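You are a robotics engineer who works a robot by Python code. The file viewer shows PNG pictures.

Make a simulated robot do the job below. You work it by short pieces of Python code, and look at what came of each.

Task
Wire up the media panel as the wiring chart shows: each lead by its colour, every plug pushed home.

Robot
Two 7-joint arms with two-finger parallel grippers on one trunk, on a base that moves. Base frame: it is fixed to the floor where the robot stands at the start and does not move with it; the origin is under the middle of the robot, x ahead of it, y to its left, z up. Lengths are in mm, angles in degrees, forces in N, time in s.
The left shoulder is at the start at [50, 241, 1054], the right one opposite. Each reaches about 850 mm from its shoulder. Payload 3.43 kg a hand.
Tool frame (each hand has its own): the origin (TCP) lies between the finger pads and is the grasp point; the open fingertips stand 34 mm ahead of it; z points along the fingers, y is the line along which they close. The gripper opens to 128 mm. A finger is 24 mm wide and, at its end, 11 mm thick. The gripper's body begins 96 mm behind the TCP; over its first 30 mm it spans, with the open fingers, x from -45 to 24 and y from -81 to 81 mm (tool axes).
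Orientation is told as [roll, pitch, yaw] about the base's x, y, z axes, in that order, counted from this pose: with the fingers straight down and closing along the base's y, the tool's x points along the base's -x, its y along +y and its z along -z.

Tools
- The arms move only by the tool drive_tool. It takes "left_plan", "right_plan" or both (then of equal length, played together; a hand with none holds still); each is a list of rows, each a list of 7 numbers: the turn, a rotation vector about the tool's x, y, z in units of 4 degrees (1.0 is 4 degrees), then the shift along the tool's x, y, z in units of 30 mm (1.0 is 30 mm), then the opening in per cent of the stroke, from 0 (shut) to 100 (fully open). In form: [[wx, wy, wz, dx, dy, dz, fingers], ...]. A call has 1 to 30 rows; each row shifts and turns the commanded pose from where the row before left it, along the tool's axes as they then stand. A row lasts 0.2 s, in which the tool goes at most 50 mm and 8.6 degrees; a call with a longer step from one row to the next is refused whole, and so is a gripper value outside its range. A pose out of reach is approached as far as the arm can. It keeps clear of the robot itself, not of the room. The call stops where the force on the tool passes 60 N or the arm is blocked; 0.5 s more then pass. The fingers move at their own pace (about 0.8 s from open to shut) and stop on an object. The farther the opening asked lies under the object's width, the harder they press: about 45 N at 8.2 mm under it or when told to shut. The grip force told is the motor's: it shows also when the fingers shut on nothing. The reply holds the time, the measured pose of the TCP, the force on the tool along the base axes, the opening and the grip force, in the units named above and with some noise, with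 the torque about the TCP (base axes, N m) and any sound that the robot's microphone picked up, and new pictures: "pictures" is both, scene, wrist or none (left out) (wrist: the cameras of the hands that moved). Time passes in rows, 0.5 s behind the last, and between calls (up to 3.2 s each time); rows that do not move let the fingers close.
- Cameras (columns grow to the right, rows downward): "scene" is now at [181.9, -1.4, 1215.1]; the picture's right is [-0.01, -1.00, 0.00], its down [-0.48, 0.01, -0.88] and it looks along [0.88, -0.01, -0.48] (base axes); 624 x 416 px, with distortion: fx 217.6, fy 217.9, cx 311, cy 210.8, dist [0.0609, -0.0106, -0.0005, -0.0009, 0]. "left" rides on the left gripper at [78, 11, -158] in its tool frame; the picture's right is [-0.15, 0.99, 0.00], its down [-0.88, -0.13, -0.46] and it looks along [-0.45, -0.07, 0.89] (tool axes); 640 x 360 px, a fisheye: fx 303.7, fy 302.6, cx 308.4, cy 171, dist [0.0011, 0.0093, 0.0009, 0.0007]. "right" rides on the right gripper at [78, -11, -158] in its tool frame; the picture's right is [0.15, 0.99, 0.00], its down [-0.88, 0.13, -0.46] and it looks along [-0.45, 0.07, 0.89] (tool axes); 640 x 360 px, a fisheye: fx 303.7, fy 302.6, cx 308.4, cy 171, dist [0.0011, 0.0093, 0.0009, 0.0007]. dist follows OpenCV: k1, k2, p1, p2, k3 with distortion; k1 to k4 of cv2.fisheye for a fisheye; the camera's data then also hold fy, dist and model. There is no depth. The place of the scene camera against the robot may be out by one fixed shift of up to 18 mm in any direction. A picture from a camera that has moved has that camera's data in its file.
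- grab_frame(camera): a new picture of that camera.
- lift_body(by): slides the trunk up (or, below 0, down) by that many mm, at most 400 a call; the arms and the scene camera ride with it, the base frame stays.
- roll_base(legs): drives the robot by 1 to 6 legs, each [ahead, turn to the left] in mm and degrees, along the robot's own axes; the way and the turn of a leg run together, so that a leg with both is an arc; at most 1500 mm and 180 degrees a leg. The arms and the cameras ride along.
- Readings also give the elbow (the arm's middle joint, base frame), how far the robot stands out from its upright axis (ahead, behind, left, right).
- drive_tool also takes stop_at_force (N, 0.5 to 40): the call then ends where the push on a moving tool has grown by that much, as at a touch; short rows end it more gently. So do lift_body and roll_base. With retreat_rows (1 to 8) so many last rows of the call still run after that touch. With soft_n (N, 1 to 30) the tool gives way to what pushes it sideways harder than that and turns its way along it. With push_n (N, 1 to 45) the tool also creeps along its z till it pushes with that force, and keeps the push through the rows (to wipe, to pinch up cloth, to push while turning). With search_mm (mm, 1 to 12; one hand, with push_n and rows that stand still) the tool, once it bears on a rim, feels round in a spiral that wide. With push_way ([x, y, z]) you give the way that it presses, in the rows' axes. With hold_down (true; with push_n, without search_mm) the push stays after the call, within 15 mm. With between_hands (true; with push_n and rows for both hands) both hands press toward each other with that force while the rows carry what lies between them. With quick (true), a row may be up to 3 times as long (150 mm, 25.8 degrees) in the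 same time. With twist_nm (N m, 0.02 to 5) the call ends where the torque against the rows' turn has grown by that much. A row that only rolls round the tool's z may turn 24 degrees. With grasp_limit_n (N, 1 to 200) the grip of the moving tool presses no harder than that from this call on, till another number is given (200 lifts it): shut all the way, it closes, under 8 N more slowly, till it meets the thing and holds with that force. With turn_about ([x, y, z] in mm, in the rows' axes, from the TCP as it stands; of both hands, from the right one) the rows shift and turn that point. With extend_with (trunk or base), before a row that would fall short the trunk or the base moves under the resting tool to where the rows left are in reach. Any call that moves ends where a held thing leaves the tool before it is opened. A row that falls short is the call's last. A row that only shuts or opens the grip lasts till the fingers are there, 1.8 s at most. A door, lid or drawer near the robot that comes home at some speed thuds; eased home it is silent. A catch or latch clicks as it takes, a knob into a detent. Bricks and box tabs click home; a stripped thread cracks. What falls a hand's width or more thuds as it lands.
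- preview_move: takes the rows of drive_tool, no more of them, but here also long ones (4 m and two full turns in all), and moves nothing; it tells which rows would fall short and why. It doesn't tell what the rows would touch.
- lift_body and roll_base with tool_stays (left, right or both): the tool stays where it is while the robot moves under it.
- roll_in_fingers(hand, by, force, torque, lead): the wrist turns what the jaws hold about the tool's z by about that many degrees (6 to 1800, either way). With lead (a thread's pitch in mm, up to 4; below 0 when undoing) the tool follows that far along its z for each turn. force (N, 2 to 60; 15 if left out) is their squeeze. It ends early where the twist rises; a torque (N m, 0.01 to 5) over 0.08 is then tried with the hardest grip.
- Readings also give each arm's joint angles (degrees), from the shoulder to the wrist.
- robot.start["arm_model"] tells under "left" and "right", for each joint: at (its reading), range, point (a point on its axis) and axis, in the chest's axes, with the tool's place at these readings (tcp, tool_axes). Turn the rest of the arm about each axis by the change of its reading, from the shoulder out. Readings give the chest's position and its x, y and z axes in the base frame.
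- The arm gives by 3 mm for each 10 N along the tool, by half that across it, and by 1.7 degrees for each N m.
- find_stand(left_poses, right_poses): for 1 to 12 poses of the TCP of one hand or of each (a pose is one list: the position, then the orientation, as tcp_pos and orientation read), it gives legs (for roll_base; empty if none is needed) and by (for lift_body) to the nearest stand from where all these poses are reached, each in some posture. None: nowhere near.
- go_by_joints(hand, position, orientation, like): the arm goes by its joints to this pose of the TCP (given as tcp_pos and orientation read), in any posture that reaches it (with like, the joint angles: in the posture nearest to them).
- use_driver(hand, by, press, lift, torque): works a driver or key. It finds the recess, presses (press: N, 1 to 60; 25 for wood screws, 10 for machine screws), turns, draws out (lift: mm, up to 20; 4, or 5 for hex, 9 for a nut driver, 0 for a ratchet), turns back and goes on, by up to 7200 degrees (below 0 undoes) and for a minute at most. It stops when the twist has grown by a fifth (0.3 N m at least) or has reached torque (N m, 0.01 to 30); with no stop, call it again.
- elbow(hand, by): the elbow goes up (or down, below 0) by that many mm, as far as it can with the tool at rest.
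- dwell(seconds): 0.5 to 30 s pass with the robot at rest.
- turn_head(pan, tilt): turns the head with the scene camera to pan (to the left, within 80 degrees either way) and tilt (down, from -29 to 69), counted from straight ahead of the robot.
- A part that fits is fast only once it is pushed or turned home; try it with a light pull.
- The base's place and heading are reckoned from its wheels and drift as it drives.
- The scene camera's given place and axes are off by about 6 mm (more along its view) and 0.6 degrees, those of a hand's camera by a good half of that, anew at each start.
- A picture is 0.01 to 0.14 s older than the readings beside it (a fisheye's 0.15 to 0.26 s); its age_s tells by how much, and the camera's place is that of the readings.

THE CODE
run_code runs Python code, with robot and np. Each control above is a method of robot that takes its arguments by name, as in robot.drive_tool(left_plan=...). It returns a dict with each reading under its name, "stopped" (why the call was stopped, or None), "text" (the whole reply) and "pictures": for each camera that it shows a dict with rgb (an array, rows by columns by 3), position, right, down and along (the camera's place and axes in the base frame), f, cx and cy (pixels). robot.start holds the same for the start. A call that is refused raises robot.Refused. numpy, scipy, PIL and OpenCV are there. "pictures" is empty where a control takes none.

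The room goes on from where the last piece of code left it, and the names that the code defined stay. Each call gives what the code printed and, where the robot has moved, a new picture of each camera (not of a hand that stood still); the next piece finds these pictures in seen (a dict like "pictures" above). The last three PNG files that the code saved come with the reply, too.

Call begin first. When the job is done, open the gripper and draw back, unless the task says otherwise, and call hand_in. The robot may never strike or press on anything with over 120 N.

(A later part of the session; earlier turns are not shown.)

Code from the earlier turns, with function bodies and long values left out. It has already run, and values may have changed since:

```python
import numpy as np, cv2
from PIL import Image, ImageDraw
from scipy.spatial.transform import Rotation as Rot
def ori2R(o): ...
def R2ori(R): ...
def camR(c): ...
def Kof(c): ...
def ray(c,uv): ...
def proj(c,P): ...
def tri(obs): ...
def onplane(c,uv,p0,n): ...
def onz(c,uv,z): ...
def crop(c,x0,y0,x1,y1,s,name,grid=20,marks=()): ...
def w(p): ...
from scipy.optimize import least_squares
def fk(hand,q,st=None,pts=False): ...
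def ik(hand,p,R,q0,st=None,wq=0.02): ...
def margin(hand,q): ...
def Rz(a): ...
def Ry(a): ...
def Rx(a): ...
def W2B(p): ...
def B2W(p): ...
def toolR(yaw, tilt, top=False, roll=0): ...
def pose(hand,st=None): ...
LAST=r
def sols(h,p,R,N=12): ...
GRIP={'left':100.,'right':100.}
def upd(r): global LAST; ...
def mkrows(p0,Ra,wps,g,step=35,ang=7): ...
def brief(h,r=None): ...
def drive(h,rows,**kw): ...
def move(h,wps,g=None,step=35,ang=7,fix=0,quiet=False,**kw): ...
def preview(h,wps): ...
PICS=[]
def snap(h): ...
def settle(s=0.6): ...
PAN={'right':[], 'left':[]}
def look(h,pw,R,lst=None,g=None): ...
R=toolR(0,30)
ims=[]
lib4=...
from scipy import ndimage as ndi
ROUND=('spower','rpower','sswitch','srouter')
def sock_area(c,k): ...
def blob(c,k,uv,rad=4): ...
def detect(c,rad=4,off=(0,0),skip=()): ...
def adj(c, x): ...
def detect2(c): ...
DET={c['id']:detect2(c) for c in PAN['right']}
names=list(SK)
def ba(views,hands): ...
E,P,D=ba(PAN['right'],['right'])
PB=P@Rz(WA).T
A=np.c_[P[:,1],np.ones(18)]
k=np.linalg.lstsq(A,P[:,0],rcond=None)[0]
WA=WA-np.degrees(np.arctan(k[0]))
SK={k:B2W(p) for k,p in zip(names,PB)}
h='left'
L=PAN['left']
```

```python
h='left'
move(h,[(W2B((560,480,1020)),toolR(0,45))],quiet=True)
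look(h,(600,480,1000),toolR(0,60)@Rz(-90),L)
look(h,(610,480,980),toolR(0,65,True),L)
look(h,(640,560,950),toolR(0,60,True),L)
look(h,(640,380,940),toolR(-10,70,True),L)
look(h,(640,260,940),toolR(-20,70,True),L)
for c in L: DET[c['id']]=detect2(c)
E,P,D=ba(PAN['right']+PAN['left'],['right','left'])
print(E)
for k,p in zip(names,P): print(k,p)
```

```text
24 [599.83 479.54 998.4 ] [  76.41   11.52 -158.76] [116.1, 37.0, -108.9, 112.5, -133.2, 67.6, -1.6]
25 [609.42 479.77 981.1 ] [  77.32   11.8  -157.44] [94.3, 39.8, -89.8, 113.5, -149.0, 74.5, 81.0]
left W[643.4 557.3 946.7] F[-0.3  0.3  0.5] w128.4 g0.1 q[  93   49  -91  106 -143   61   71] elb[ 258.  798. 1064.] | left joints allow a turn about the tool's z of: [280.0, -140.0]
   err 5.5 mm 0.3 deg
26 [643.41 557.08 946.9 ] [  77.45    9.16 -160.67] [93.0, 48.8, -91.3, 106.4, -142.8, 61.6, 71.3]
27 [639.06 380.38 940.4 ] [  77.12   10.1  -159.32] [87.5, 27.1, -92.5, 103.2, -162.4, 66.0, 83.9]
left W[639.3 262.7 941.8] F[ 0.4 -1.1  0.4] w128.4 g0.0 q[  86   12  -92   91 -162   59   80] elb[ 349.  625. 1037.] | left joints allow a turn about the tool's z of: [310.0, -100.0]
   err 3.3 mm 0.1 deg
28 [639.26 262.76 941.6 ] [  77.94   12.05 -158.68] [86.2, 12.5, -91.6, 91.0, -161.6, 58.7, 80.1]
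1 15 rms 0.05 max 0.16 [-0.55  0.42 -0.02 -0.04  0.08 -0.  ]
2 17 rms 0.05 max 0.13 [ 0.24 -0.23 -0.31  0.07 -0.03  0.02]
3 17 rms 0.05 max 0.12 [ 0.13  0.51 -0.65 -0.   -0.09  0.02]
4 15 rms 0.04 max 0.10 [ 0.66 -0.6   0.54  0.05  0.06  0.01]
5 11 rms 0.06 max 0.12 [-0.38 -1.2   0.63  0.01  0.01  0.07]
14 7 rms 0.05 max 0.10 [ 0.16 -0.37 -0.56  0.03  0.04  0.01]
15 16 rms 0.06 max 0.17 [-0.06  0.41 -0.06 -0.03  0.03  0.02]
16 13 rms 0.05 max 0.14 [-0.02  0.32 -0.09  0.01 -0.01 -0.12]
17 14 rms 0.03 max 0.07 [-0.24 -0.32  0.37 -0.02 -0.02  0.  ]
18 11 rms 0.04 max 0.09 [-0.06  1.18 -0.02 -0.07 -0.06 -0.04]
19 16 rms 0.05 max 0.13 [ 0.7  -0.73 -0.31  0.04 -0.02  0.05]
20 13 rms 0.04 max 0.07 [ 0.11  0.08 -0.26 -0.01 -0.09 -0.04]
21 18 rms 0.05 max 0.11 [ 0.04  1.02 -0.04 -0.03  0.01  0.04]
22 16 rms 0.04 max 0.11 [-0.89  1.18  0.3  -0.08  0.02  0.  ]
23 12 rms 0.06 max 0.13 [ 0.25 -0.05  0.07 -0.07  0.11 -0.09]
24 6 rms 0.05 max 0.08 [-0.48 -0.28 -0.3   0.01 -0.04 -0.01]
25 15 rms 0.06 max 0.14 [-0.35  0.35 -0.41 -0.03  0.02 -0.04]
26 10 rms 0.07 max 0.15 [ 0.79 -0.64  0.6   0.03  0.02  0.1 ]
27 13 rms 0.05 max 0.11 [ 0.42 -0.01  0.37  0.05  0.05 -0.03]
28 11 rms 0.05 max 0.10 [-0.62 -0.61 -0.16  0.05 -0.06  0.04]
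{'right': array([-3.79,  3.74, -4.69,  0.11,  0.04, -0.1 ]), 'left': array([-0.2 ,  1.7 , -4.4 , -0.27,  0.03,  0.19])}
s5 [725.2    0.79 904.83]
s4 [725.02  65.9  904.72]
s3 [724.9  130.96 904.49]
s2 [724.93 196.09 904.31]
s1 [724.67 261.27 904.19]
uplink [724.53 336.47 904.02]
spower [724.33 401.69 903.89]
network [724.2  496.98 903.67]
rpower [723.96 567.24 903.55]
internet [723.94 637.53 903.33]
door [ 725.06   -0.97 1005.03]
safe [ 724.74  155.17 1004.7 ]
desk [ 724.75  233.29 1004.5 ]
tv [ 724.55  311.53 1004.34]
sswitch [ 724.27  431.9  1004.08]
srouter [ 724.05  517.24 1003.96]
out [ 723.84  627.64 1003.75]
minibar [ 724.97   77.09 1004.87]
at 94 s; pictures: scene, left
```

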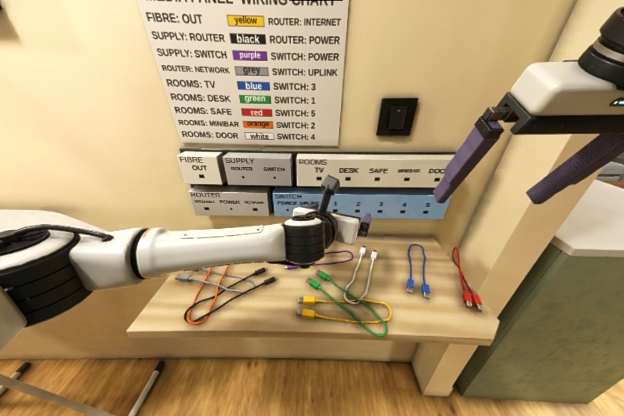

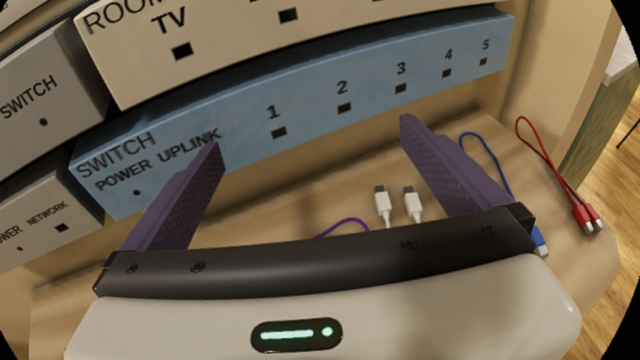

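```python
SK={k:np.array([724.5,p[1],904.3 if p[2]<950 else 1004.5]) for k,p in zip(names,P)}
ECAM=dict(E)
MOUNT={}
for h in ('left','right'):
    cs=[c for c in PICS if c['hand']==h]
    pos=np.mean([c['R'].T@(c['position']-c['tcp']) for c in cs],0)
    Rm=Rot.from_matrix([c['R'].T@camR(c).T for c in cs]).mean().as_matrix()
    e=ECAM[h]; MOUNT[h]=(pos+Rm@e[:3], Rm@Rot.from_rotvec(np.radians(e[3:])).as_matrix(), pos, Rm)
    print(h,pos,MOUNT[h][0])
lib5=r'''
def toolcam(c):
    # the camera in its tool's frame
    d=dict(c); p,R=MOUNT[c['hand']][:2]; d['position']=p; d['right'],d['down'],d['along']=R.T; return d
def cam2tool(c):
    p,R=MOUNT[c['hand']][:2]; Rt=camR(c).T@R.T
    return c['position']-Rt@p,Rt
def refine(c,skip=(),verbose=True,rad=4):
    c1=adj(c,ECAM[c['hand']])
    d=detect(c1,rad=rad,skip=set(skip)|set(USED))
    x=np.zeros(6); e=np.zeros((1,2))
    for it in range(2):
        ks=list(d)
        if not ks: break
        Pb=np.array([W2B(SK[k]) for k in ks]); U=np.array([d[k] for k in ks])
        s=least_squares(lambda x:np.r_[(proj(adj(c1,x),Pb)-U).ravel()/0.15,x[:3]/0.8,x[3:]/0.1],x,loss='soft_l1',f_scale=2)
        x=s.x; e=proj(adj(c1,x),Pb)-U
        d={k:d[k] for k,ee in zip(ks,e) if np.abs(ee).max()<0.7}
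    c2=adj(c1,x); c2['det']=d; c2['tcp2'],c2['R2']=cam2tool(c2)
    if verbose: print('pic',c['id'],'sockets',list(d),'res %.2f'%abs(e).max(),'x',x,'tcpW',B2W(c2['tcp2']),'read',B2W(c['tcp']))
    return c2
USED=[]
def see(h,verbose=True,wait=0.5,**kw):
    if wait: settle(wait)
    c=snap(h); c2=refine(c,verbose=verbose,**kw); c['ref']=c2; return c2
def ortho(c,n0,n1,t0,t1,z,s,name,grid=20,marks=(),polys=()):
    # top view: n up, t to the left
    nn=n1-(np.arange(int((n1-n0)*s))+.5)/s; tt=t1-(np.arange(int((t1-t0)*s))+.5)/s
    N,T=np.meshgrid(nn,tt,indexing='ij'); Pw=np.stack([N,T,np.full_like(N,z)],-1).reshape(-1,3)
    uv=proj(c,Pw@Rz(WA).T).reshape(N.shape+(2,)).astype(np.float32)
    im=cv2.remap(c['rgb'],uv[...,0],uv[...,1],cv2.INTER_CUBIC)
    I=Image.fromarray(im); d=ImageDraw.Draw(I)
    xy=lambda p:((t1-p[1])*s-.5,(n1-p[0])*s-.5)
    if grid:
        for t in range(int(t0//grid+1)*grid,int(t1),grid):
            X=xy((0,t))[0]; d.line([X,0,X,8],fill=(255,0,0)); d.text((X-8,8),str(t),fill=(255,0,0))
            for n in range(int(n0//grid+1)*grid,int(n1),grid):
                Y=xy((n,0))[1]; d.point([X,Y],fill=(0,255,255)); d.point([X+1,Y],fill=(0,0,0)); d.point([X,Y+1],fill=(0,0,0))
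        for n in range(int(n0//grid+1)*grid,int(n1),grid):
            Y=xy((n,0))[1]; d.line([0,Y,8,Y],fill=(255,0,0)); d.text((10,Y-5),str(n),fill=(255,0,0))
    for m in marks:
        X,Y=xy(m); d.line([X-5,Y,X+5,Y],fill=(255,0,255)); d.line([X,Y-5,X,Y+5],fill=(255,0,255))
    for pl in polys: d.line([xy(p) for p in pl],fill=(255,0,255))
    if name: I.save(name)
    return I
'''
open('lib5.py','w').write(lib5); exec(lib5)
tips=[(sx*12,sy*64,34) for sx in(-1,1) for sy in (-1,1)]+[(sx*12,sy*64,0) for sx in(-1,1) for sy in (-1,1)]
ims=[np.array(crop(c,150,80,490,240,3,None,marks=proj(toolcam(c),tips))) for c in (PICS[17],PICS[27])]
Image.fromarray(np.vstack(ims)).save('a.png')
h='left'
move(h,[(W2B((560,450,980)),toolR(0,45,True))],quiet=True)
move(h,[(W2B((540,550,900)),toolR(0,35,True))],quiet=True); cA=see(h)
move(h,[(W2B((540,620,880)),toolR(0,30,True))],quiet=True); cB=see(h)
ortho(cA,420,780,380,730,790,3,'b.png')
ortho(cB,420,780,380,730,790,3,'c.png')
```

```text
left [  77.98   11.72 -158.88] [  78.5    11.6  -163.57]
right [  77.06  -12.03 -158.61] [  75.32  -15.61 -164.48]
left W[556.7 448.3 983.7] F[-0.7 -0.2 -0.2] w128.4 g0.0 q[  97   34  -81  110 -123   88   74] elb[ 305.  733. 1095.] | left joints allow a turn about the tool's z of: [260.0, -130.0]
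   err 5.2 mm 0.4 deg
left W[542.5 550.3 894.9] F[-1.  -0.3  0.8] w128.4 g0.1 q[  89   51  -83  114 -119   79   63] elb[ 247.  804. 1061.] | left joints allow a turn about the tool's z of: [240.0, -150.0]
   err 5.7 mm 0.1 deg
pic 29 sockets [] res 0.00 x [0. 0. 0. 0. 0. 0.] tcpW [542.35 552.71 894.93] read [542.59 550.28 895.2 ]
pic 30 sockets [] res 0.00 x [0. 0. 0. 0. 0. 0.] tcpW [538.66 621.29 879.89] read [540.16 621.   879.4 ]
at 99 s; pictures: scene, left, a.png, b.png, c.png
```

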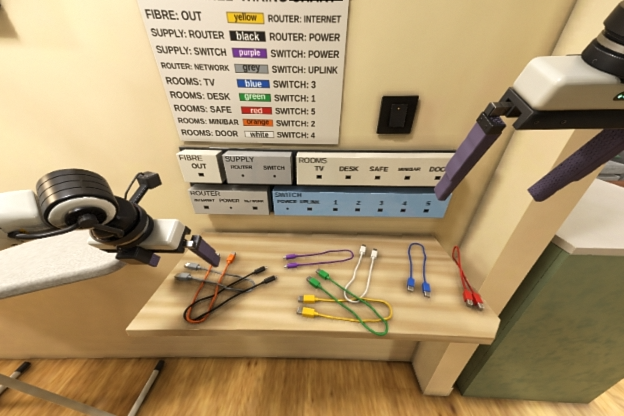

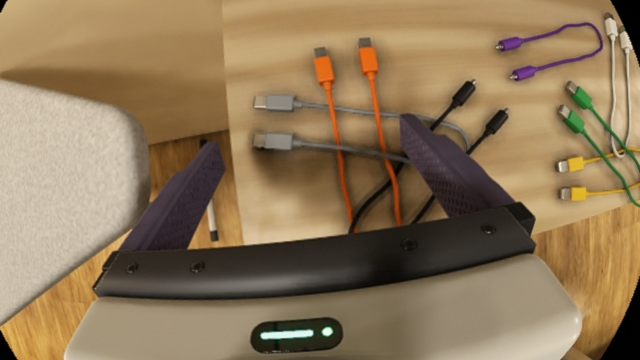

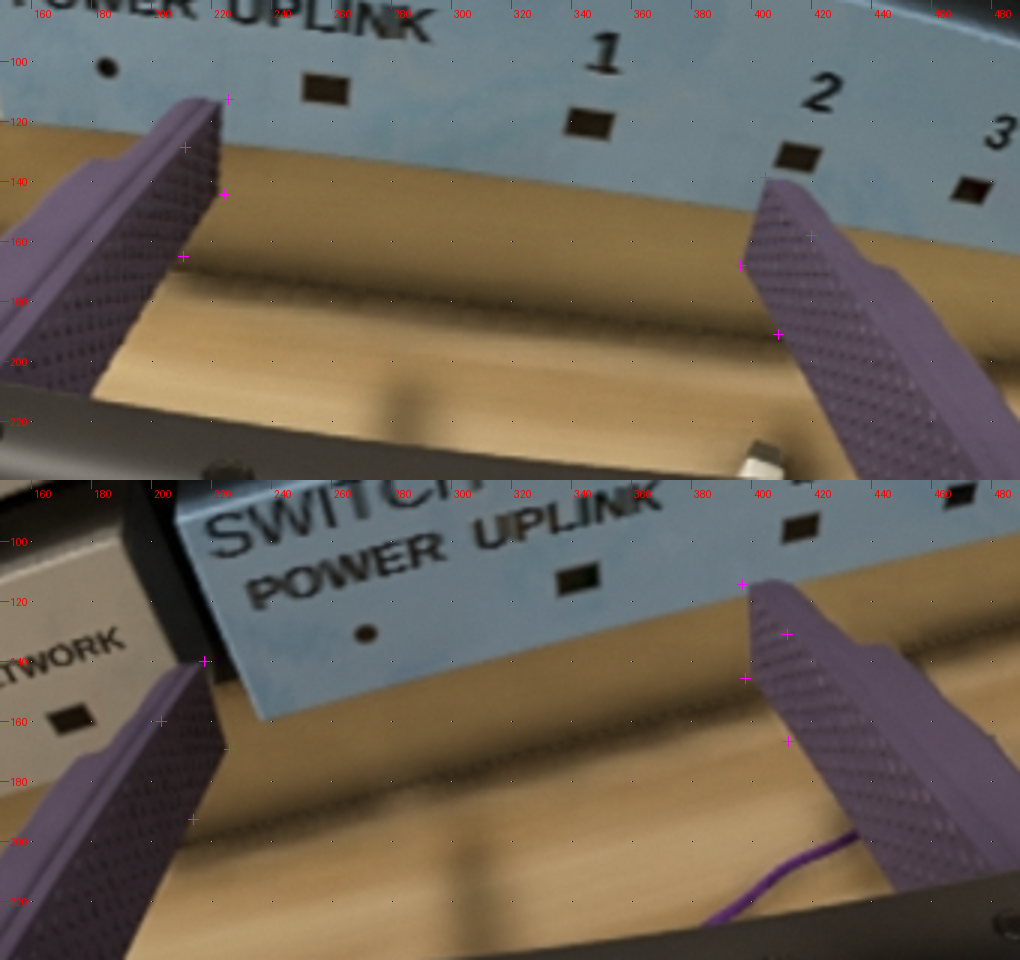

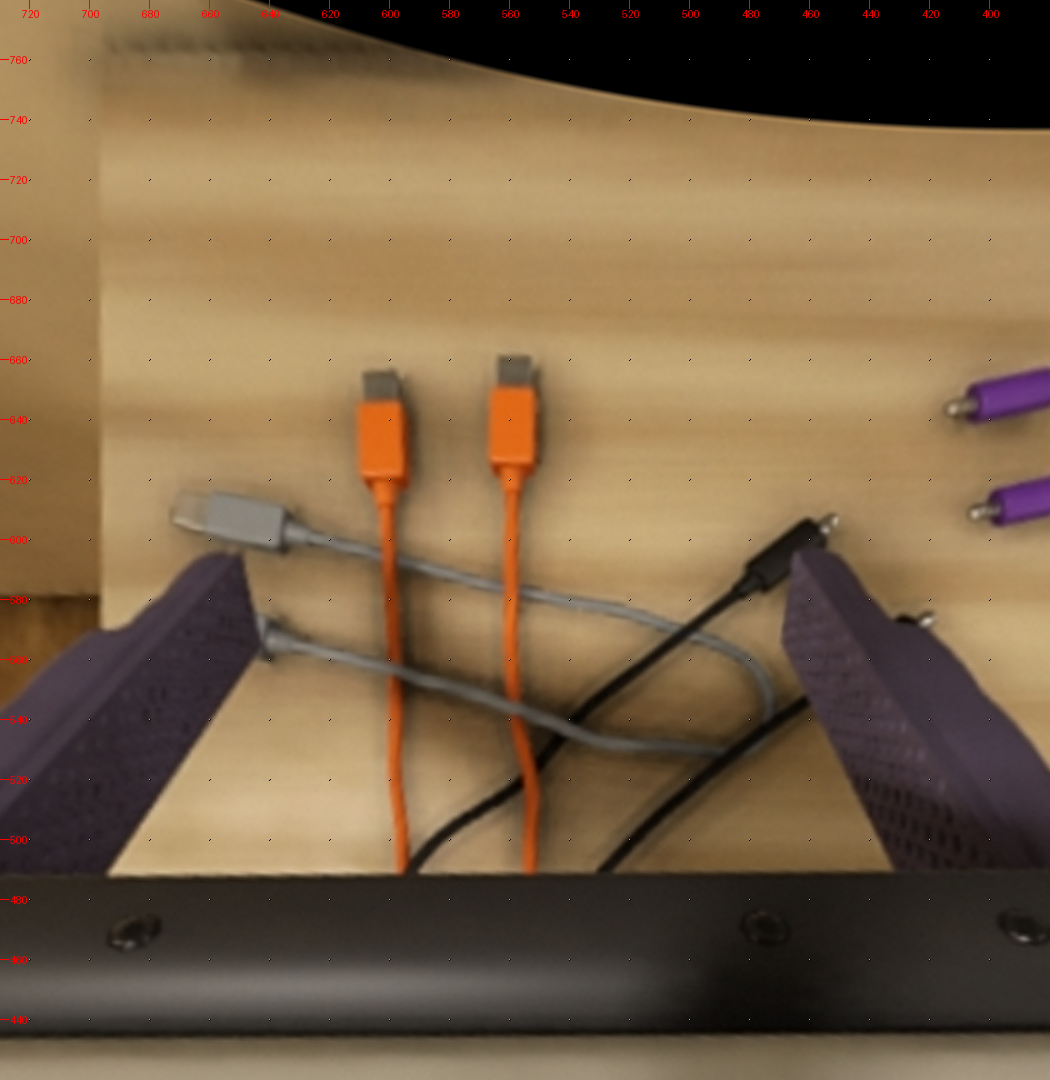

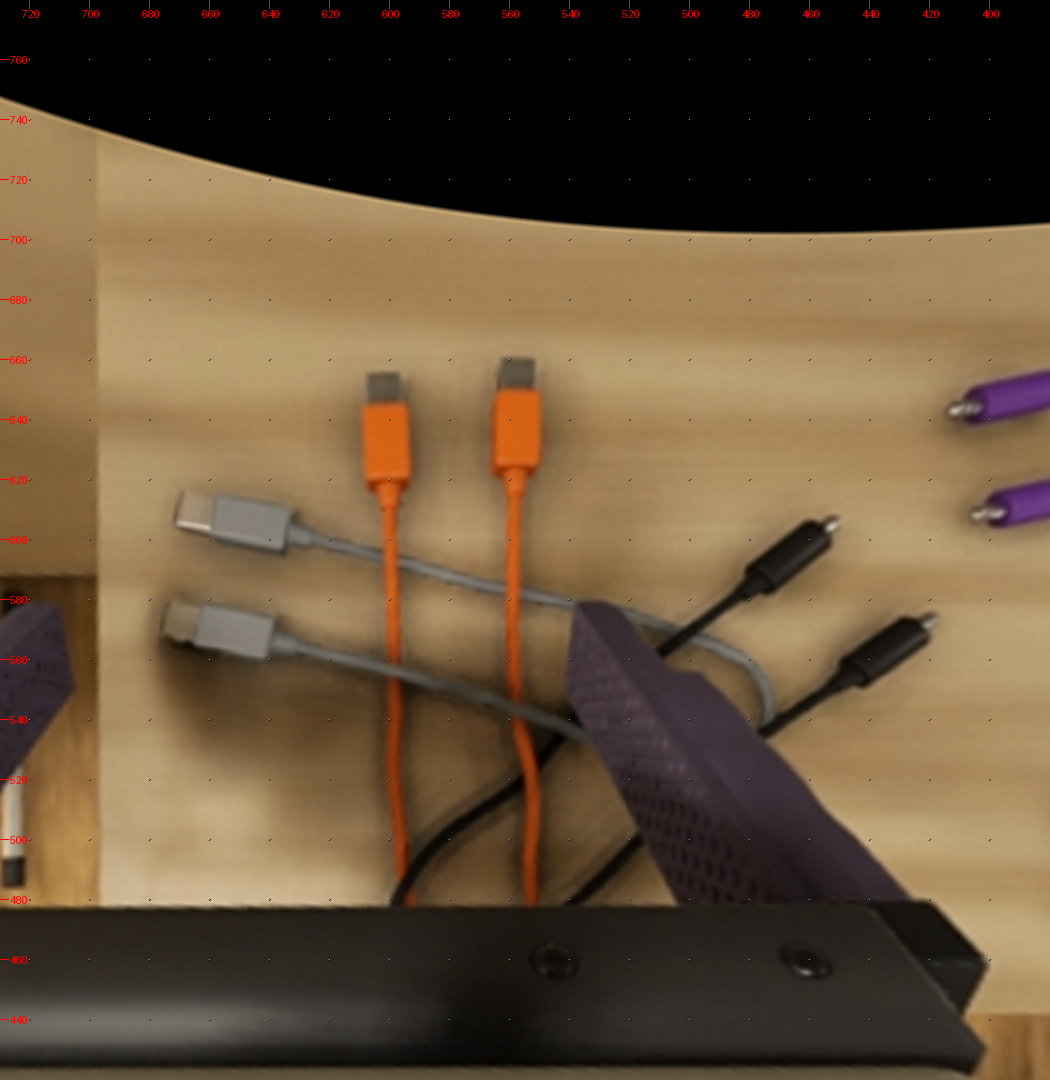

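```python
ZS=780.
lib6=r'''
def boxes():
    return dict(shelf=((438,-70,ZS-25),(770,700,ZS)),wall=((765,-3000,0),(900,3000,2500)),panel=((724.5,-50,878),(770,680,1065)),
      sw=((748,30,1080),(770,160,1230)),stub=((635,-300,0),(900,-160,2500)),counter=((560,-760,0),(2000,-280,910)),board=((375,785,0),(770,2000,870)))
def handpts(h,g=128):
    sy=1 if h=='left' else -1; P=[]
    for s in (-1,1):
        for x in (-12,12):
            for z,th in ((34,11),(0,14),(-40,18),(-90,20)):
                for y in (g/2,g/2+th): P.append((x,s*y,z,0,0))
        for x in (-45,24):
            for z in (-96,-126,-150): P.append((x,s*81,z,0,1))
    P+=[(0,0,-181,45,2),(0,0,-236,55,2),(80,sy*12,-170,30,3),(85,sy*12,-215,25,3)]
    return np.array(P,float)
def clear(h,p,R,g=128,q=None):
    HP=handpts(h,g); Pw=B2W(p+HP[:,:3]@R.T); rad=HP[:,3]; kind=HP[:,4]
    if q is not None:
        J=fk(h,q,pts=True)[2]; ex=np.array([B2W(J[3]+(J[5]-J[3])*s) for s in np.linspace(0,1,6)])
        Pw=np.r_[Pw,ex]; rad=np.r_[rad,np.linspace(65,45,6)]; kind=np.r_[kind,[4]*6]
    out=[]
    for k,(lo,hi) in boxes().items():
        dd=np.maximum(np.array(lo)-Pw,Pw-np.array(hi))
        d=np.where(dd.max(1)>0,np.linalg.norm(np.maximum(dd,0),axis=1),dd.max(1))-rad
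        for kk,nm in enumerate(('finger','body','wrist','cam','arm')):
            if (kind==kk).any(): out.append((round(float(d[kind==kk].min()),1),k,nm))
    return sorted(out)
def check(h,wps,g=None,show=True):
    g=(GRIP[h] if g is None else g)*1.28
    p,R=pose(h); q=np.array(LAST[h+'_joint angles']); worst={}; mm=999; emax=0
    for p1,R1 in wps:
        rv=Rot.from_matrix(R.T@R1).as_rotvec(); N=int(max(1,np.linalg.norm(p1-p)//50+1,np.degrees(np.linalg.norm(rv))//15+1))
        for i in range(1,N+1):
            pi=p+(p1-p)*i/N; Ri=R@Rot.from_rotvec(rv*i/N).as_matrix()
            q,e=ik(h,pi,Ri,q); emax=max(emax,e); mm=min(mm,margin(h,q))
            for d,k,nm in clear(h,pi,Ri,g,q): worst[(k,nm)]=min(worst.get((k,nm),999),d)
        p,R=p1,R1
    w=sorted((d,k) for k,d in worst.items())
    if show: print('check',w[:4],'ikerr %.1f margin %.0f'%(emax,mm),'q',q.round())
    return w,emax
def rel(h,dw,g=None,step=35,**kw):
    # a shift given in the wall frame
    if g is not None: GRIP[h]=float(g)
    p,R=pose(h); return drive(h,mkrows(p,R,[(p+W2B(dw),R)],GRIP[h],step),**kw)
def grip(h,mm,**kw):
    GRIP[h]=float(np.clip(mm/1.28,0,100)); return drive(h,[[0,0,0,0,0,0,GRIP[h]]],**kw)
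def lowcorner(R):
    # the fingertips' lowest corner from the TCP (base axes)
    a=R@np.array([12,0,34.]); b=R@np.array([-12,0,34.]); return a if a[2]<b[2] else b
'''
open('lib6.py','w').write(lib6); exec(lib6)
move('left',[(W2B((520,600,1000)),toolR(0,30,True)),(W2B((450,640,1100)),toolR(0,25,True))],quiet=True)
h='right'
R=toolR(0,45,True)
move(h,[(W2B((520,200,1050)),toolR(0,30)@Rz(90)),(W2B((560,300,940)),R)],g=22,quiet=True)
cC=see(h)
pt=W2B((500,420,ZS+25))-lowcorner(R)
check(h,[(pt,R)])
move(h,[(pt,R)],quiet=True)
cD=see(h)
ortho(cC,420,780,130,480,790,3,'a.png')
```

```text
pic 31 sockets ['s5', 's4', 's3', 's2', 's1', 'uplink', 'spower', 'rpower', 'internet', 'door', 'minibar'] res 0.19 x [-0.54 -0.59 -0.72 -0.05 -0.05  0.18] tcpW [559.1  300.18 940.86] read [558.3  300.63 939.9 ]
check [(25.0, ('shelf', 'finger')), (107.7, ('shelf', 'body')), (152.1, ('panel', 'finger')), (157.6, ('shelf', 'wrist'))] ikerr 0.0 margin 12 q [ 115.  -11. -120.   99. -115.   69.  121.]
pic 32 sockets [] res 0.00 x [0. 0. 0. 0. 0. 0.] tcpW [485.33 418.77 838.91] read [486.49 419.3  838.5 ]
at 109 s; pictures: scene, right, left, a.png
```

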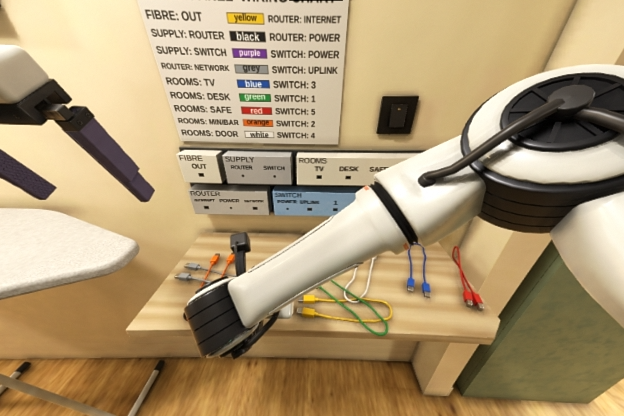

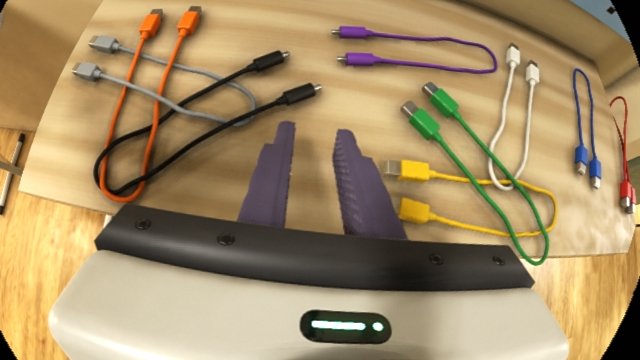

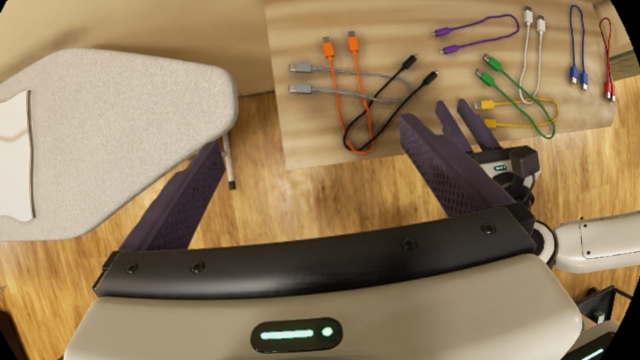

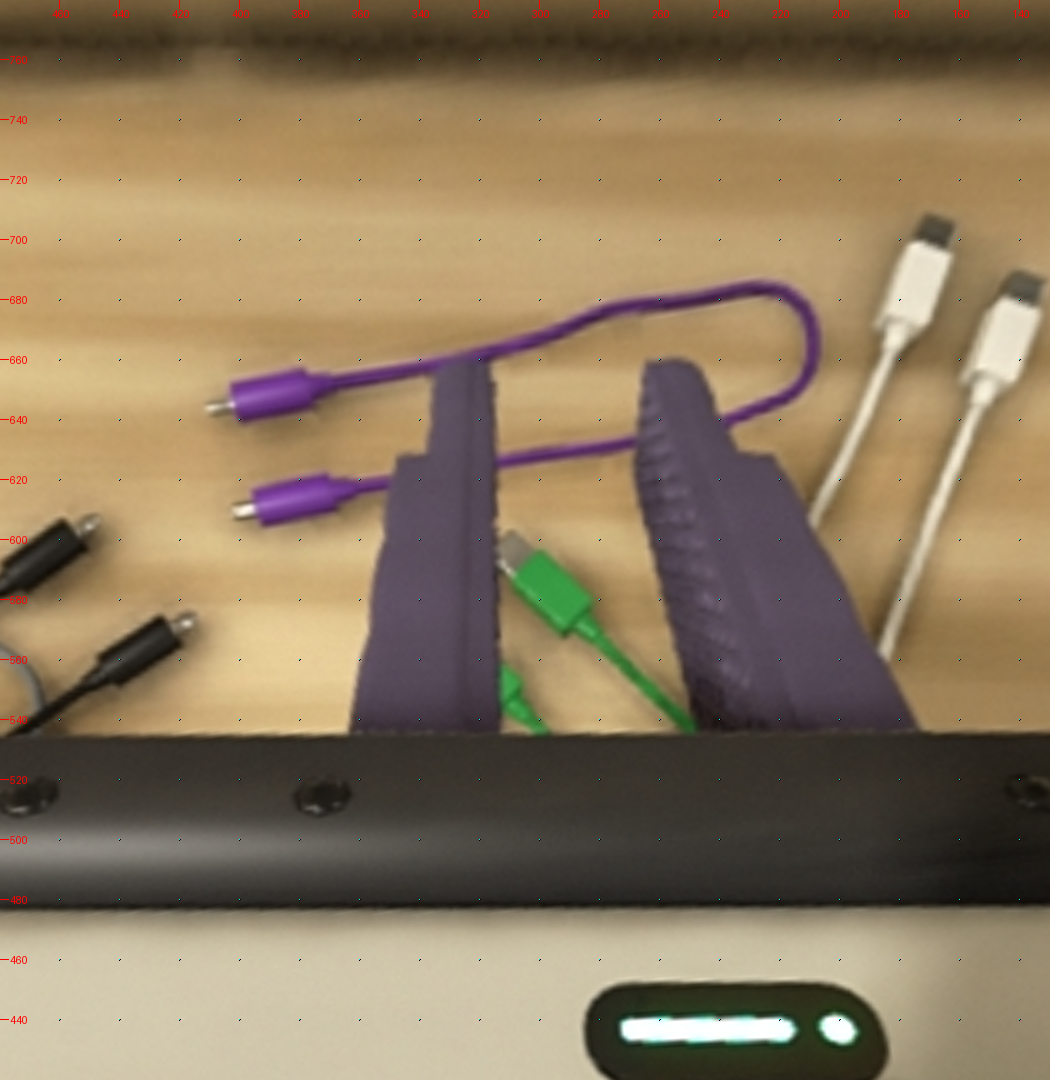

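```python
h='right'
r=rel(h,(0,0,-36),step=2,stop_at_force=3); brief(h)
c=see(h); print(LAST[h+'_contact_force'])
p,R=pose(h); print('corner by reading',B2W(p+lowcorner(R)),'by camera',B2W(c['tcp2']+lowcorner(c['R2'])))
T,RT=fk(h,LAST[h+'_joint angles']); print('fk',B2W(T+lowcorner(RT)))
rel(h,(0,0,40)); brief(h)
```

```text
right W[485.1 420.8 812.2] F[-0.3 -0.4  0.4] w28.2 g0.0 q[ 110  -11 -121   98 -119   71  121] elb[ 336.  173. 1149.] STOP:stopped in row 16 (right hand): the force on the tool changed by as much as was asked; the commanded pose now lies on the row's line, as far along as the tool got | right joints allow a turn about the tool's z of: [90.0, -50.0] / stopped in row 16 (right hand): the force on the tool changed by as much as was asked; the commanded pose now lies on the row's line, as far along as the tool got
pic 33 sockets [] res 0.00 x [0. 0. 0. 0. 0. 0.] tcpW [486.14 420.96 812.14] read [485.15 420.87 812.2 ]
[0.3, 0.6, -0.6]
corner by reading [500.7  420.9  779.67] by camera [501.68 420.98 779.61]
fk [499.66 419.95 780.94]
right W[485.2 423.1 851.8] F[ 0.6  0.1 -0.7] w28.2 g0.1 q[ 114   -9 -117   99 -115   73  118] elb[ 331.  160. 1165.] | right joints allow a turn about the tool's z of: [90.0, -80.0]
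at 114 s; pictures: scene, right
```

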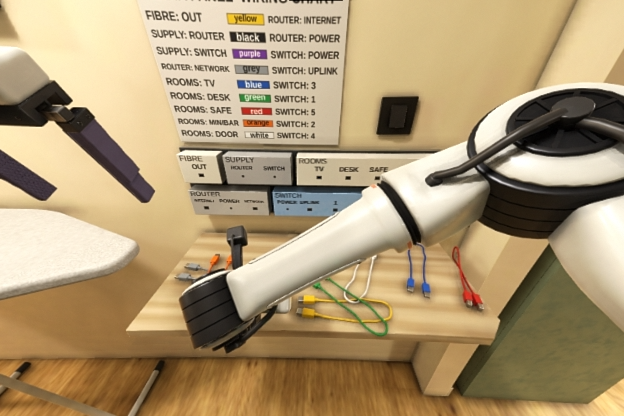

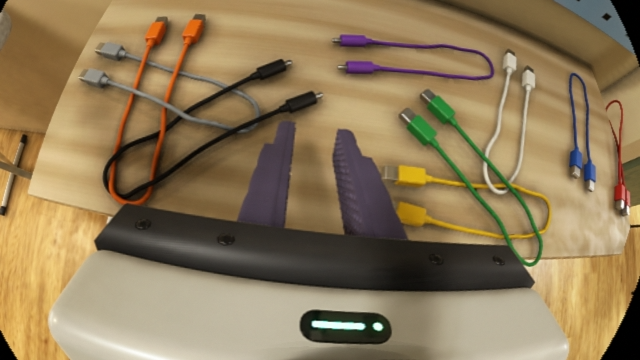

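```python
ZS=780.
def gpose(front,yaw,tilt,top=True,dz=0.,back=None):
    # front: middle of the plug body's front face (n,t); the fingertips' lower corner comes 'back' mm behind it, dz over the shelf
    R=toolR(yaw,tilt,top); u=np.array([np.cos(np.radians(yaw)),np.sin(np.radians(yaw)),0])
    if back is None: back=24*np.cos(np.radians(tilt))+2.5
    cw=np.array([front[0],front[1],ZS+dz])-back*u
    return W2B(cw)-lowcorner(R),R
h='right'
p,R=gpose((610.5,396),102,45,True,dz=45)
way=[(W2B((540,380,900)),toolR(45,40,True)),(W2B((600,370,900)),toolR(102,45,True)),(p,R)]
check(h,way); check(h,way+[gpose((610.5,396),102,45,True,dz=0)])
```

```text
check [(-1.2, ('panel', 'body')), (17.0, ('panel', 'wrist')), (29.5, ('panel', 'arm')), (39.3, ('wall', 'body'))] ikerr 1.4 margin 6 q [ 87.  -5. -83.   8. -53.  86. -90.]
check [(-1.2, ('panel', 'body')), (0.0, ('shelf', 'finger')), (17.0, ('panel', 'wrist')), (29.5, ('panel', 'arm'))] ikerr 3.7 margin 6 q [ 82.  -5. -83.   8. -53.  83. -93.]
at 114 s; pictures: none, as the robot has not moved
```

```python
move('right',[(W2B((490,300,950)),toolR(0,45,True)),(W2B((490,200,980)),toolR(0,55,True))],g=60,quiet=True)
r=upd(robot.roll_base(legs=[[100,-1.0]])); print(r['text'])
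NV=[]
look('right',(610,200,980),toolR(0,60,True),NV)
look('right',(640,330,960),toolR(10,60,True),NV)
look('right',(630,100,980),toolR(0,60,True),NV)
look('right',(560,100,1020),toolR(0,55,True),NV)
look('left',(620,560,980),toolR(0,60,True),NV)
look('left',(630,420,970),toolR(-10,60,True),NV)
look('left',(570,600,1020),toolR(0,55,True),NV)
ims=[np.array(crop(c,0,0,640,270,1.5,None,grid=0,marks=[proj(adj(c,ECAM[c['hand']]),W2B(v)) for v in SK.values()])) for c in (NV[0],NV[4])]
Image.fromarray(np.vstack(ims)).save('a.png')
```

```text
right W[487.9 198.3 978. ] F[ 0.2 -0.2  0.3] w77.3 g0.0 q[ 134   36 -122  134 -124   72  107] elb[ 247.  -71. 1230.] | right joints allow a turn about the tool's z of: [110.0, -300.0]
   err 3.4 mm 0.3 deg
t: 117.6
left_tcp_pos: [723.3, 436.7, 1101.5]
left_orientation: [-0.2, 24.9, 161.2]
left_contact_force: [-0.4, 0.1, -1.1]
left_ft_torque: [0.0, 0.0, 0.03]
left_gripper_width: 128.4
left_grip_force: 0.1
left_joint angles: [116.6, 58.0, -72.7, 103.4, -84.3, 107.7, 45.2]
left_elbow: [541.3, 696.4, 1142.5]
right_tcp_pos: [619.0, 4.0, 978.9]
right_orientation: [-0.2, 55.0, 161.0]
right_contact_force: [0.0, -0.4, 0.8]
right_ft_torque: [-0.02, -0.01, 0.01]
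right_gripper_width: 77.3
right_grip_force: 0.1
right_joint angles: [134.2, 36.0, -121.6, 134.3, -124.1, 71.9, 107.7]
right_elbow: [303.8, -173.1, 1230.3]
trunk travel left (down, up): [-227.0, 174.0]
robot x, y, heading: [193.9, 290.6, -17.6]
stands out: [526.0, 280.0, 562.0, 479.0]
chest position: [194.8, 286.8, 1056.1]
chest axes: [[0.954, -0.2997, -0.0003], [0.2997, 0.954, 0.0], [0.0003, -0.0001, 1.0]]
head pan, tilt: [-0.1, 29.9]
34 [608.63 200.91 979.9 ] [  76.6   -10.84 -158.43] [131.2, 34.6, -122.7, 132.9, -132.6, 72.2, 110.1]
right W[642.1 331.9 958.3] F[ 0.3 -0.5  0.5] w77.3 g0.1 q[ 123   15 -118  116 -134   67  110] elb[ 413.   31. 1211.] | right joints allow a turn about the tool's z of: [110.0, -320.0]
   err 3.3 mm 0.6 deg
35 [642.15 331.29 957.2 ] [  77.    -10.6  -159.15] [122.5, 14.9, -118.1, 116.2, -134.3, 66.6, 110.1]
36 [629.38  98.15 981.2 ] [  77.87  -10.57 -159.34] [129.4, 59.3, -123.7, 133.4, -137.6, 64.3, 89.2]
37 [ 558.76   98.06 1020.9 ] [  77.53  -12.43 -156.71] [140.3, 64.6, -117.8, 141.6, -117.3, 72.5, 81.9]
left W[618.2 555.9 980.2] F[-0.5  0.6  0.3] w128.4 g0.0 q[  93   62  -84  135 -140   79   77] elb[ 311.  839. 1067.] | left joints allow a turn about the tool's z of: [280.0, -140.0]
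   err 4.5 mm 0.2 deg
38 [618.28 556.19 980.6 ] [  77.25   10.38 -159.47] [93.3, 61.6, -83.6, 135.1, -140.3, 78.6, 77.1]
left W[632.4 422.2 970.7] F[ 0.1 -0.1  0. ] w128.4 g0.1 q[  92   39  -86  127 -144   81   81] elb[ 400.  754. 1073.] | left joints allow a turn about the tool's z of: [300.0, -130.0]
   err 3.4 mm 0.5 deg
39 [632.22 422.5  970.6 ] [  75.48   10.88 -158.07] [92.2, 39.4, -86.0, 126.9, -144.1, 81.1, 80.7]
left W[ 571.7  600.2 1017. ] F[ 0.7  0.  -0.3] w128.4 g0.1 q[  98   73  -75  140 -122   80   67] elb[ 252.  865. 1082.] | left joints allow a turn about the tool's z of: [240.0, -110.0]
   err 3.4 mm 0.5 deg
40 [ 571.5   600.46 1017.1 ] [  77.08   12.36 -160.35] [98.3, 73.1, -75.3, 139.5, -121.7, 80.1, 67.4]
at 131 s; pictures: scene, right, left, a.png
```

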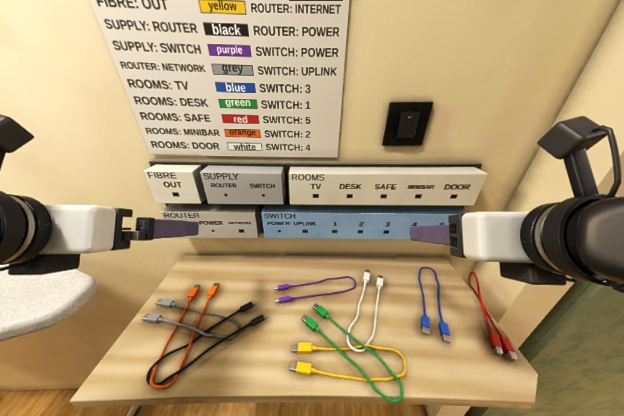

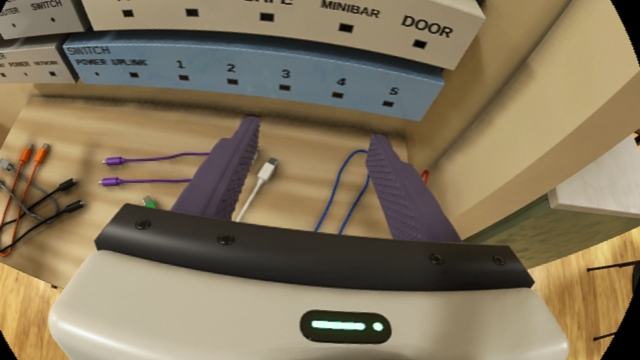

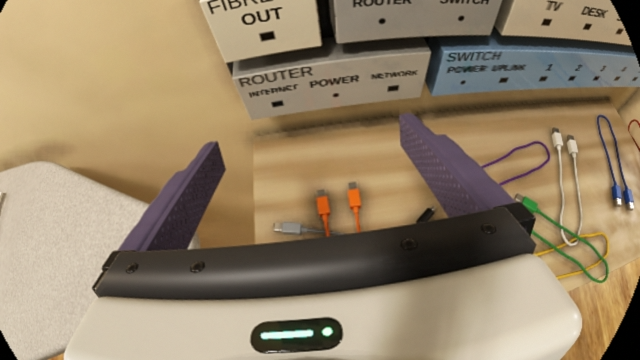

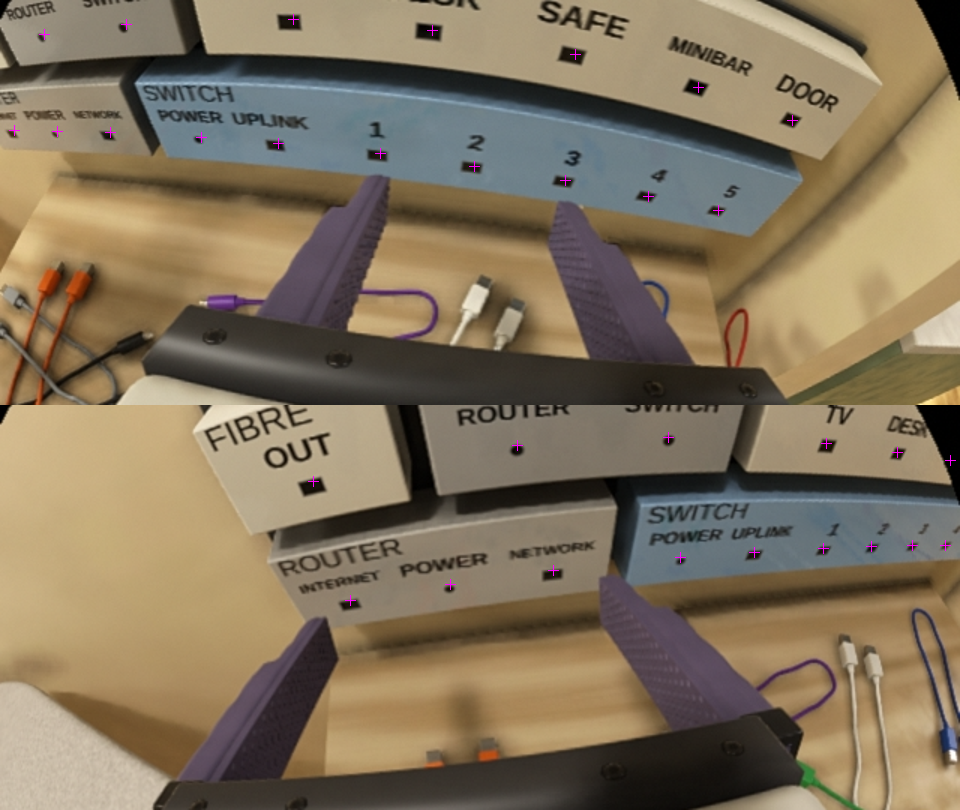

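```python
def reanchor(NV):
    global SK,WA
    cs=[adj(c,ECAM[c['hand']]) for c in NV]; ds=[detect2(c) for c in cs]
    def f(x):
        res=[]
        for i,(c,d) in enumerate(zip(cs,ds)):
            dd=x[4+6*i:10+6*i]; Pw=np.array([SK[k] for k in d])+x[:3]
            res+=[(proj(adj(c,dd),Pw@Rz(WA+x[3]).T)-np.array(list(d.values()))).ravel()/0.15,dd[:3]/0.8,dd[3:]/0.12]
        return np.concatenate(res)
    s=least_squares(f,np.zeros(4+6*len(cs)),loss='soft_l1',f_scale=2)
    print([len(d) for d in ds],s.x[:4]); print(s.x[4:].reshape(-1,6))
    SK={k:v+s.x[:3]*[1,1,0] for k,v in SK.items()}; WA+=s.x[3]; print(WA,SK['s5'],SK['out'])
reanchor(NV)
NP=SK['s5'][0]
c=refine(NV[3]); ortho(c,420,780,-90,330,786,3,'a.png')
```

```text
[17, 13, 14, 16, 14, 13, 16] [ 0.2  -1.99 -0.36  0.26]
[[ 0.8  -0.17  0.32  0.06 -0.07  0.06]
 [-0.69  0.01  0.44 -0.07 -0.12  0.1 ]
 [-0.04  0.26  0.97  0.02 -0.11  0.  ]
 [ 0.77  1.52 -0.1  -0.01 -0.05  0.06]
 [-0.01 -0.53 -0.6   0.05 -0.16  0.02]
 [-0.53 -0.51 -0.95  0.09 -0.08  0.07]
 [-0.76  0.06  0.13 -0.06 -0.06 -0.01]]
-17.455673169288808 [724.7  -1.2 904.3] [ 724.7   625.65 1004.5 ]
pic 37 sockets ['s5', 's4', 's3', 's2', 's1', 'uplink', 'spower', 'network', 'rpower', 'door', 'safe', 'desk', 'tv', 'sswitch', 'srouter', 'minibar'] res 0.32 x [ 0.81  1.38 -0.39 -0.01 -0.04  0.06] tcpW [ 559.62   95.05 1019.95] read [ 559.19   95.54 1020.9 ]
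at 131 s; pictures: a.png
```

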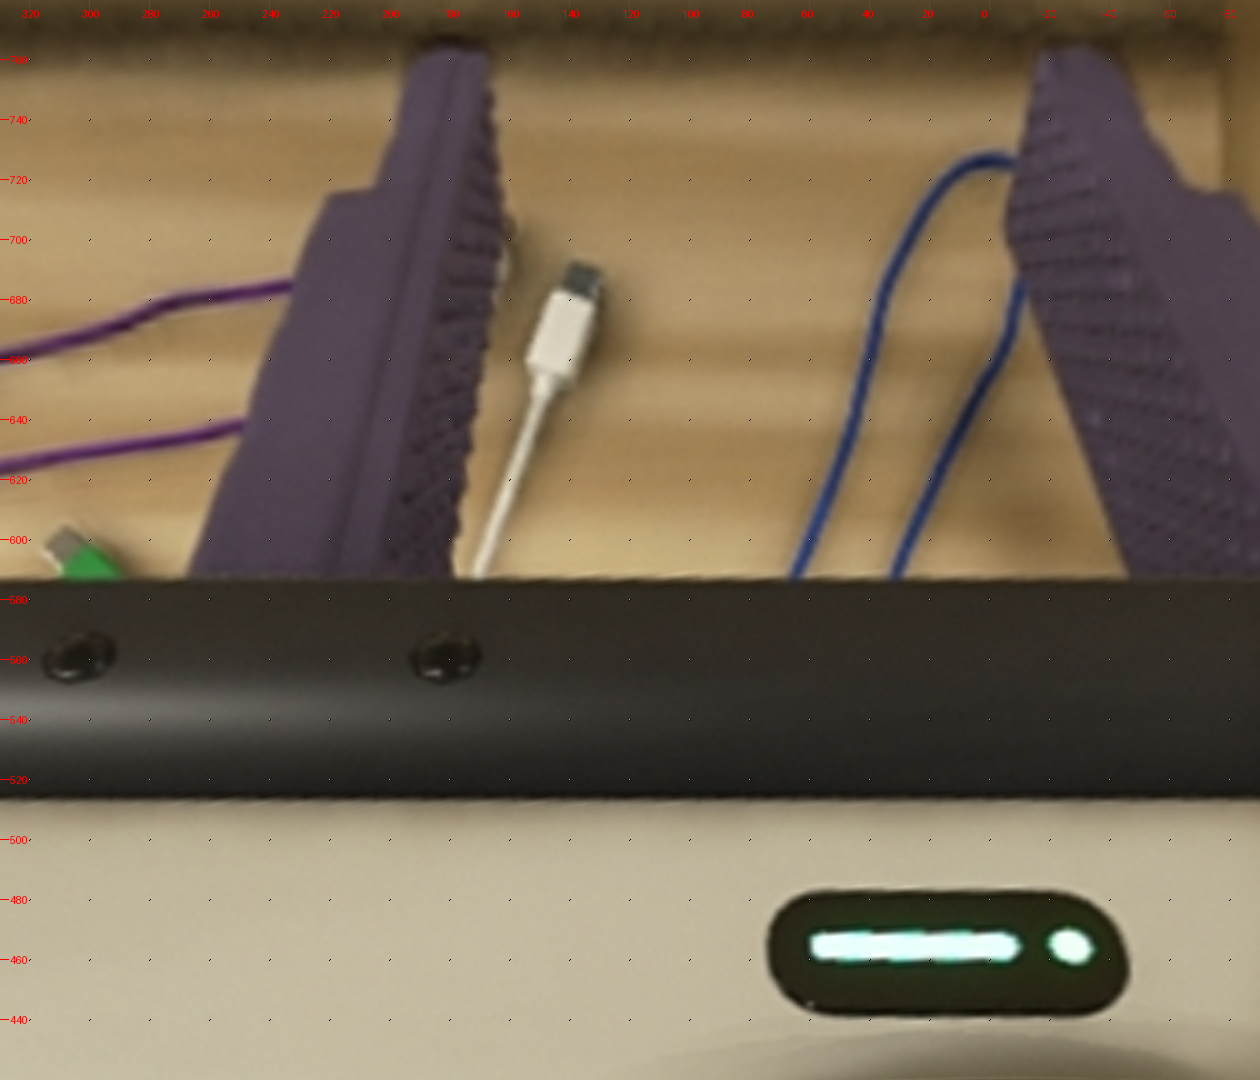

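```python
lib7=r'''
CMD={}
def _run(h,rows,**kw):
    r=upd(robot.drive_tool(**{h+'_plan':rows},**kw))
    pm,Rm=pose(h)
    if h in CMD and not r['stopped'] and not kw.get('push_n') and not kw.get('soft_n') and 'out of reach' not in r['text']:
        p,R=CMD[h]
        for w in rows:
            p=p+R@np.array(w[3:6])*30; R=R@Rot.from_rotvec(np.radians(4*np.array(w[:3]))).as_matrix()
        rv=Rot.from_matrix(R.T@Rm).as_rotvec()
        if np.linalg.norm(p-pm)<6 and np.linalg.norm(rv)<0.03:
            CMD[h]=(p+0.2*(pm-p),R@Rot.from_rotvec(0.3*rv).as_matrix()); return r
    CMD[h]=(pm,Rm); return r
drive=_run
def cpose(h):
    pm,Rm=pose(h)
    if h in CMD and np.linalg.norm(CMD[h][0]-pm)<6: return CMD[h]
    CMD[h]=(pm,Rm); return pm,Rm
def move(h,wps,g=None,step=35,ang=7,quiet=False,safe=True,**kw):
    if g is not None: GRIP[h]=float(g)
    if safe:
        w,e=check(h,wps,g=max(GRIP[h],LAST[h+'_gripper_width']/1.28),show=False)
        bad=[x for x in w if x[0]<(-1.5 if x[1][1]=='finger' else 8)]
        if bad: raise RuntimeError('clearance '+str(bad))
    p0,Ra=cpose(h); rows=mkrows(p0,Ra,wps,GRIP[h],step,ang)
    for i in range(0,len(rows),30):
        r=drive(h,rows[i:i+30],**kw)
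        if r['stopped']: brief(h); return r
    p1,R1=wps[-1]
    p,R=pose(h); e=np.linalg.norm(p-p1); ea=np.degrees(Rot.from_matrix(R.T@R1).magnitude())
    if not quiet or e>5 or ea>1.5: brief(h); print('   err %.1f mm %.1f deg'%(e,ea))
    if e>12 or ea>5: raise RuntimeError('fell short')
    return r
def rel(h,dw,g=None,step=35,**kw):
    if g is not None: GRIP[h]=float(g)
    p,R=cpose(h); return drive(h,mkrows(p,R,[(p+W2B(dw),R)],GRIP[h],step),**kw)
def brief(h,r=None):
    r=r or LAST; p,R=pose(h,r)
    s=f"{h} W{B2W(p).round(1)} F{B2W(r[h+'_contact_force']).round(1)} w{r[h+'_gripper_width']} g{r[h+'_grip_force']} q{np.round(r[h+'_joint angles']).astype(int)} elb{B2W(r[h+'_elbow']).round()}"
    ex=[l for l in r['text'].split('\n') if not any(l.startswith(k) for k in ('t:','left_','right_','trunk travel','robot x','stands out','chest ','head pan','left joints allow','right joints allow'))]
    if ex: s+=' | '+' / '.join(ex)
    elif r.get('stopped'): s+=' STOP:'+str(r['stopped'])
    print(s)
'''
open('lib7.py','w').write(lib7); exec(lib7)
move('left',[(W2B((540,680,1080)),toolR(0,35,True))],quiet=True)
h='right'
p,R=gpose((611,394),96,45,True,dz=30)
way=[(W2B((570,300,950)),toolR(45,45,True)),(W2B((600,370,900)),toolR(96,45,True)),(p,R)]
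check(h,way,g=25)
move(h,way,g=25)
c=see(h); ortho(c,560,690,320,450,786,7,'a.png',grid=10)
```

```text
check [(14.9, ('panel', 'body')), (30.0, ('shelf', 'finger')), (37.4, ('panel', 'wrist')), (47.4, ('panel', 'arm'))] ikerr 0.0 margin 3 q [ 85.  27. -92.  79. -57.  55. -57.]
right W[617.1 359.7 841.2] F[-0.1  0.7  0.7] w31.9 g0.1 q[ 87  27 -94  79 -54  54 -58] elb[ 438.  -33. 1041.]
   err 2.8 mm 0.3 deg
pic 41 sockets ['uplink', 'spower'] res 0.11 x [-0.4   0.5   0.77  0.04 -0.    0.09] tcpW [617.56 359.2  840.66] read [617.22 359.71 841.4 ]
at 137 s; pictures: scene, right, left, a.png
```

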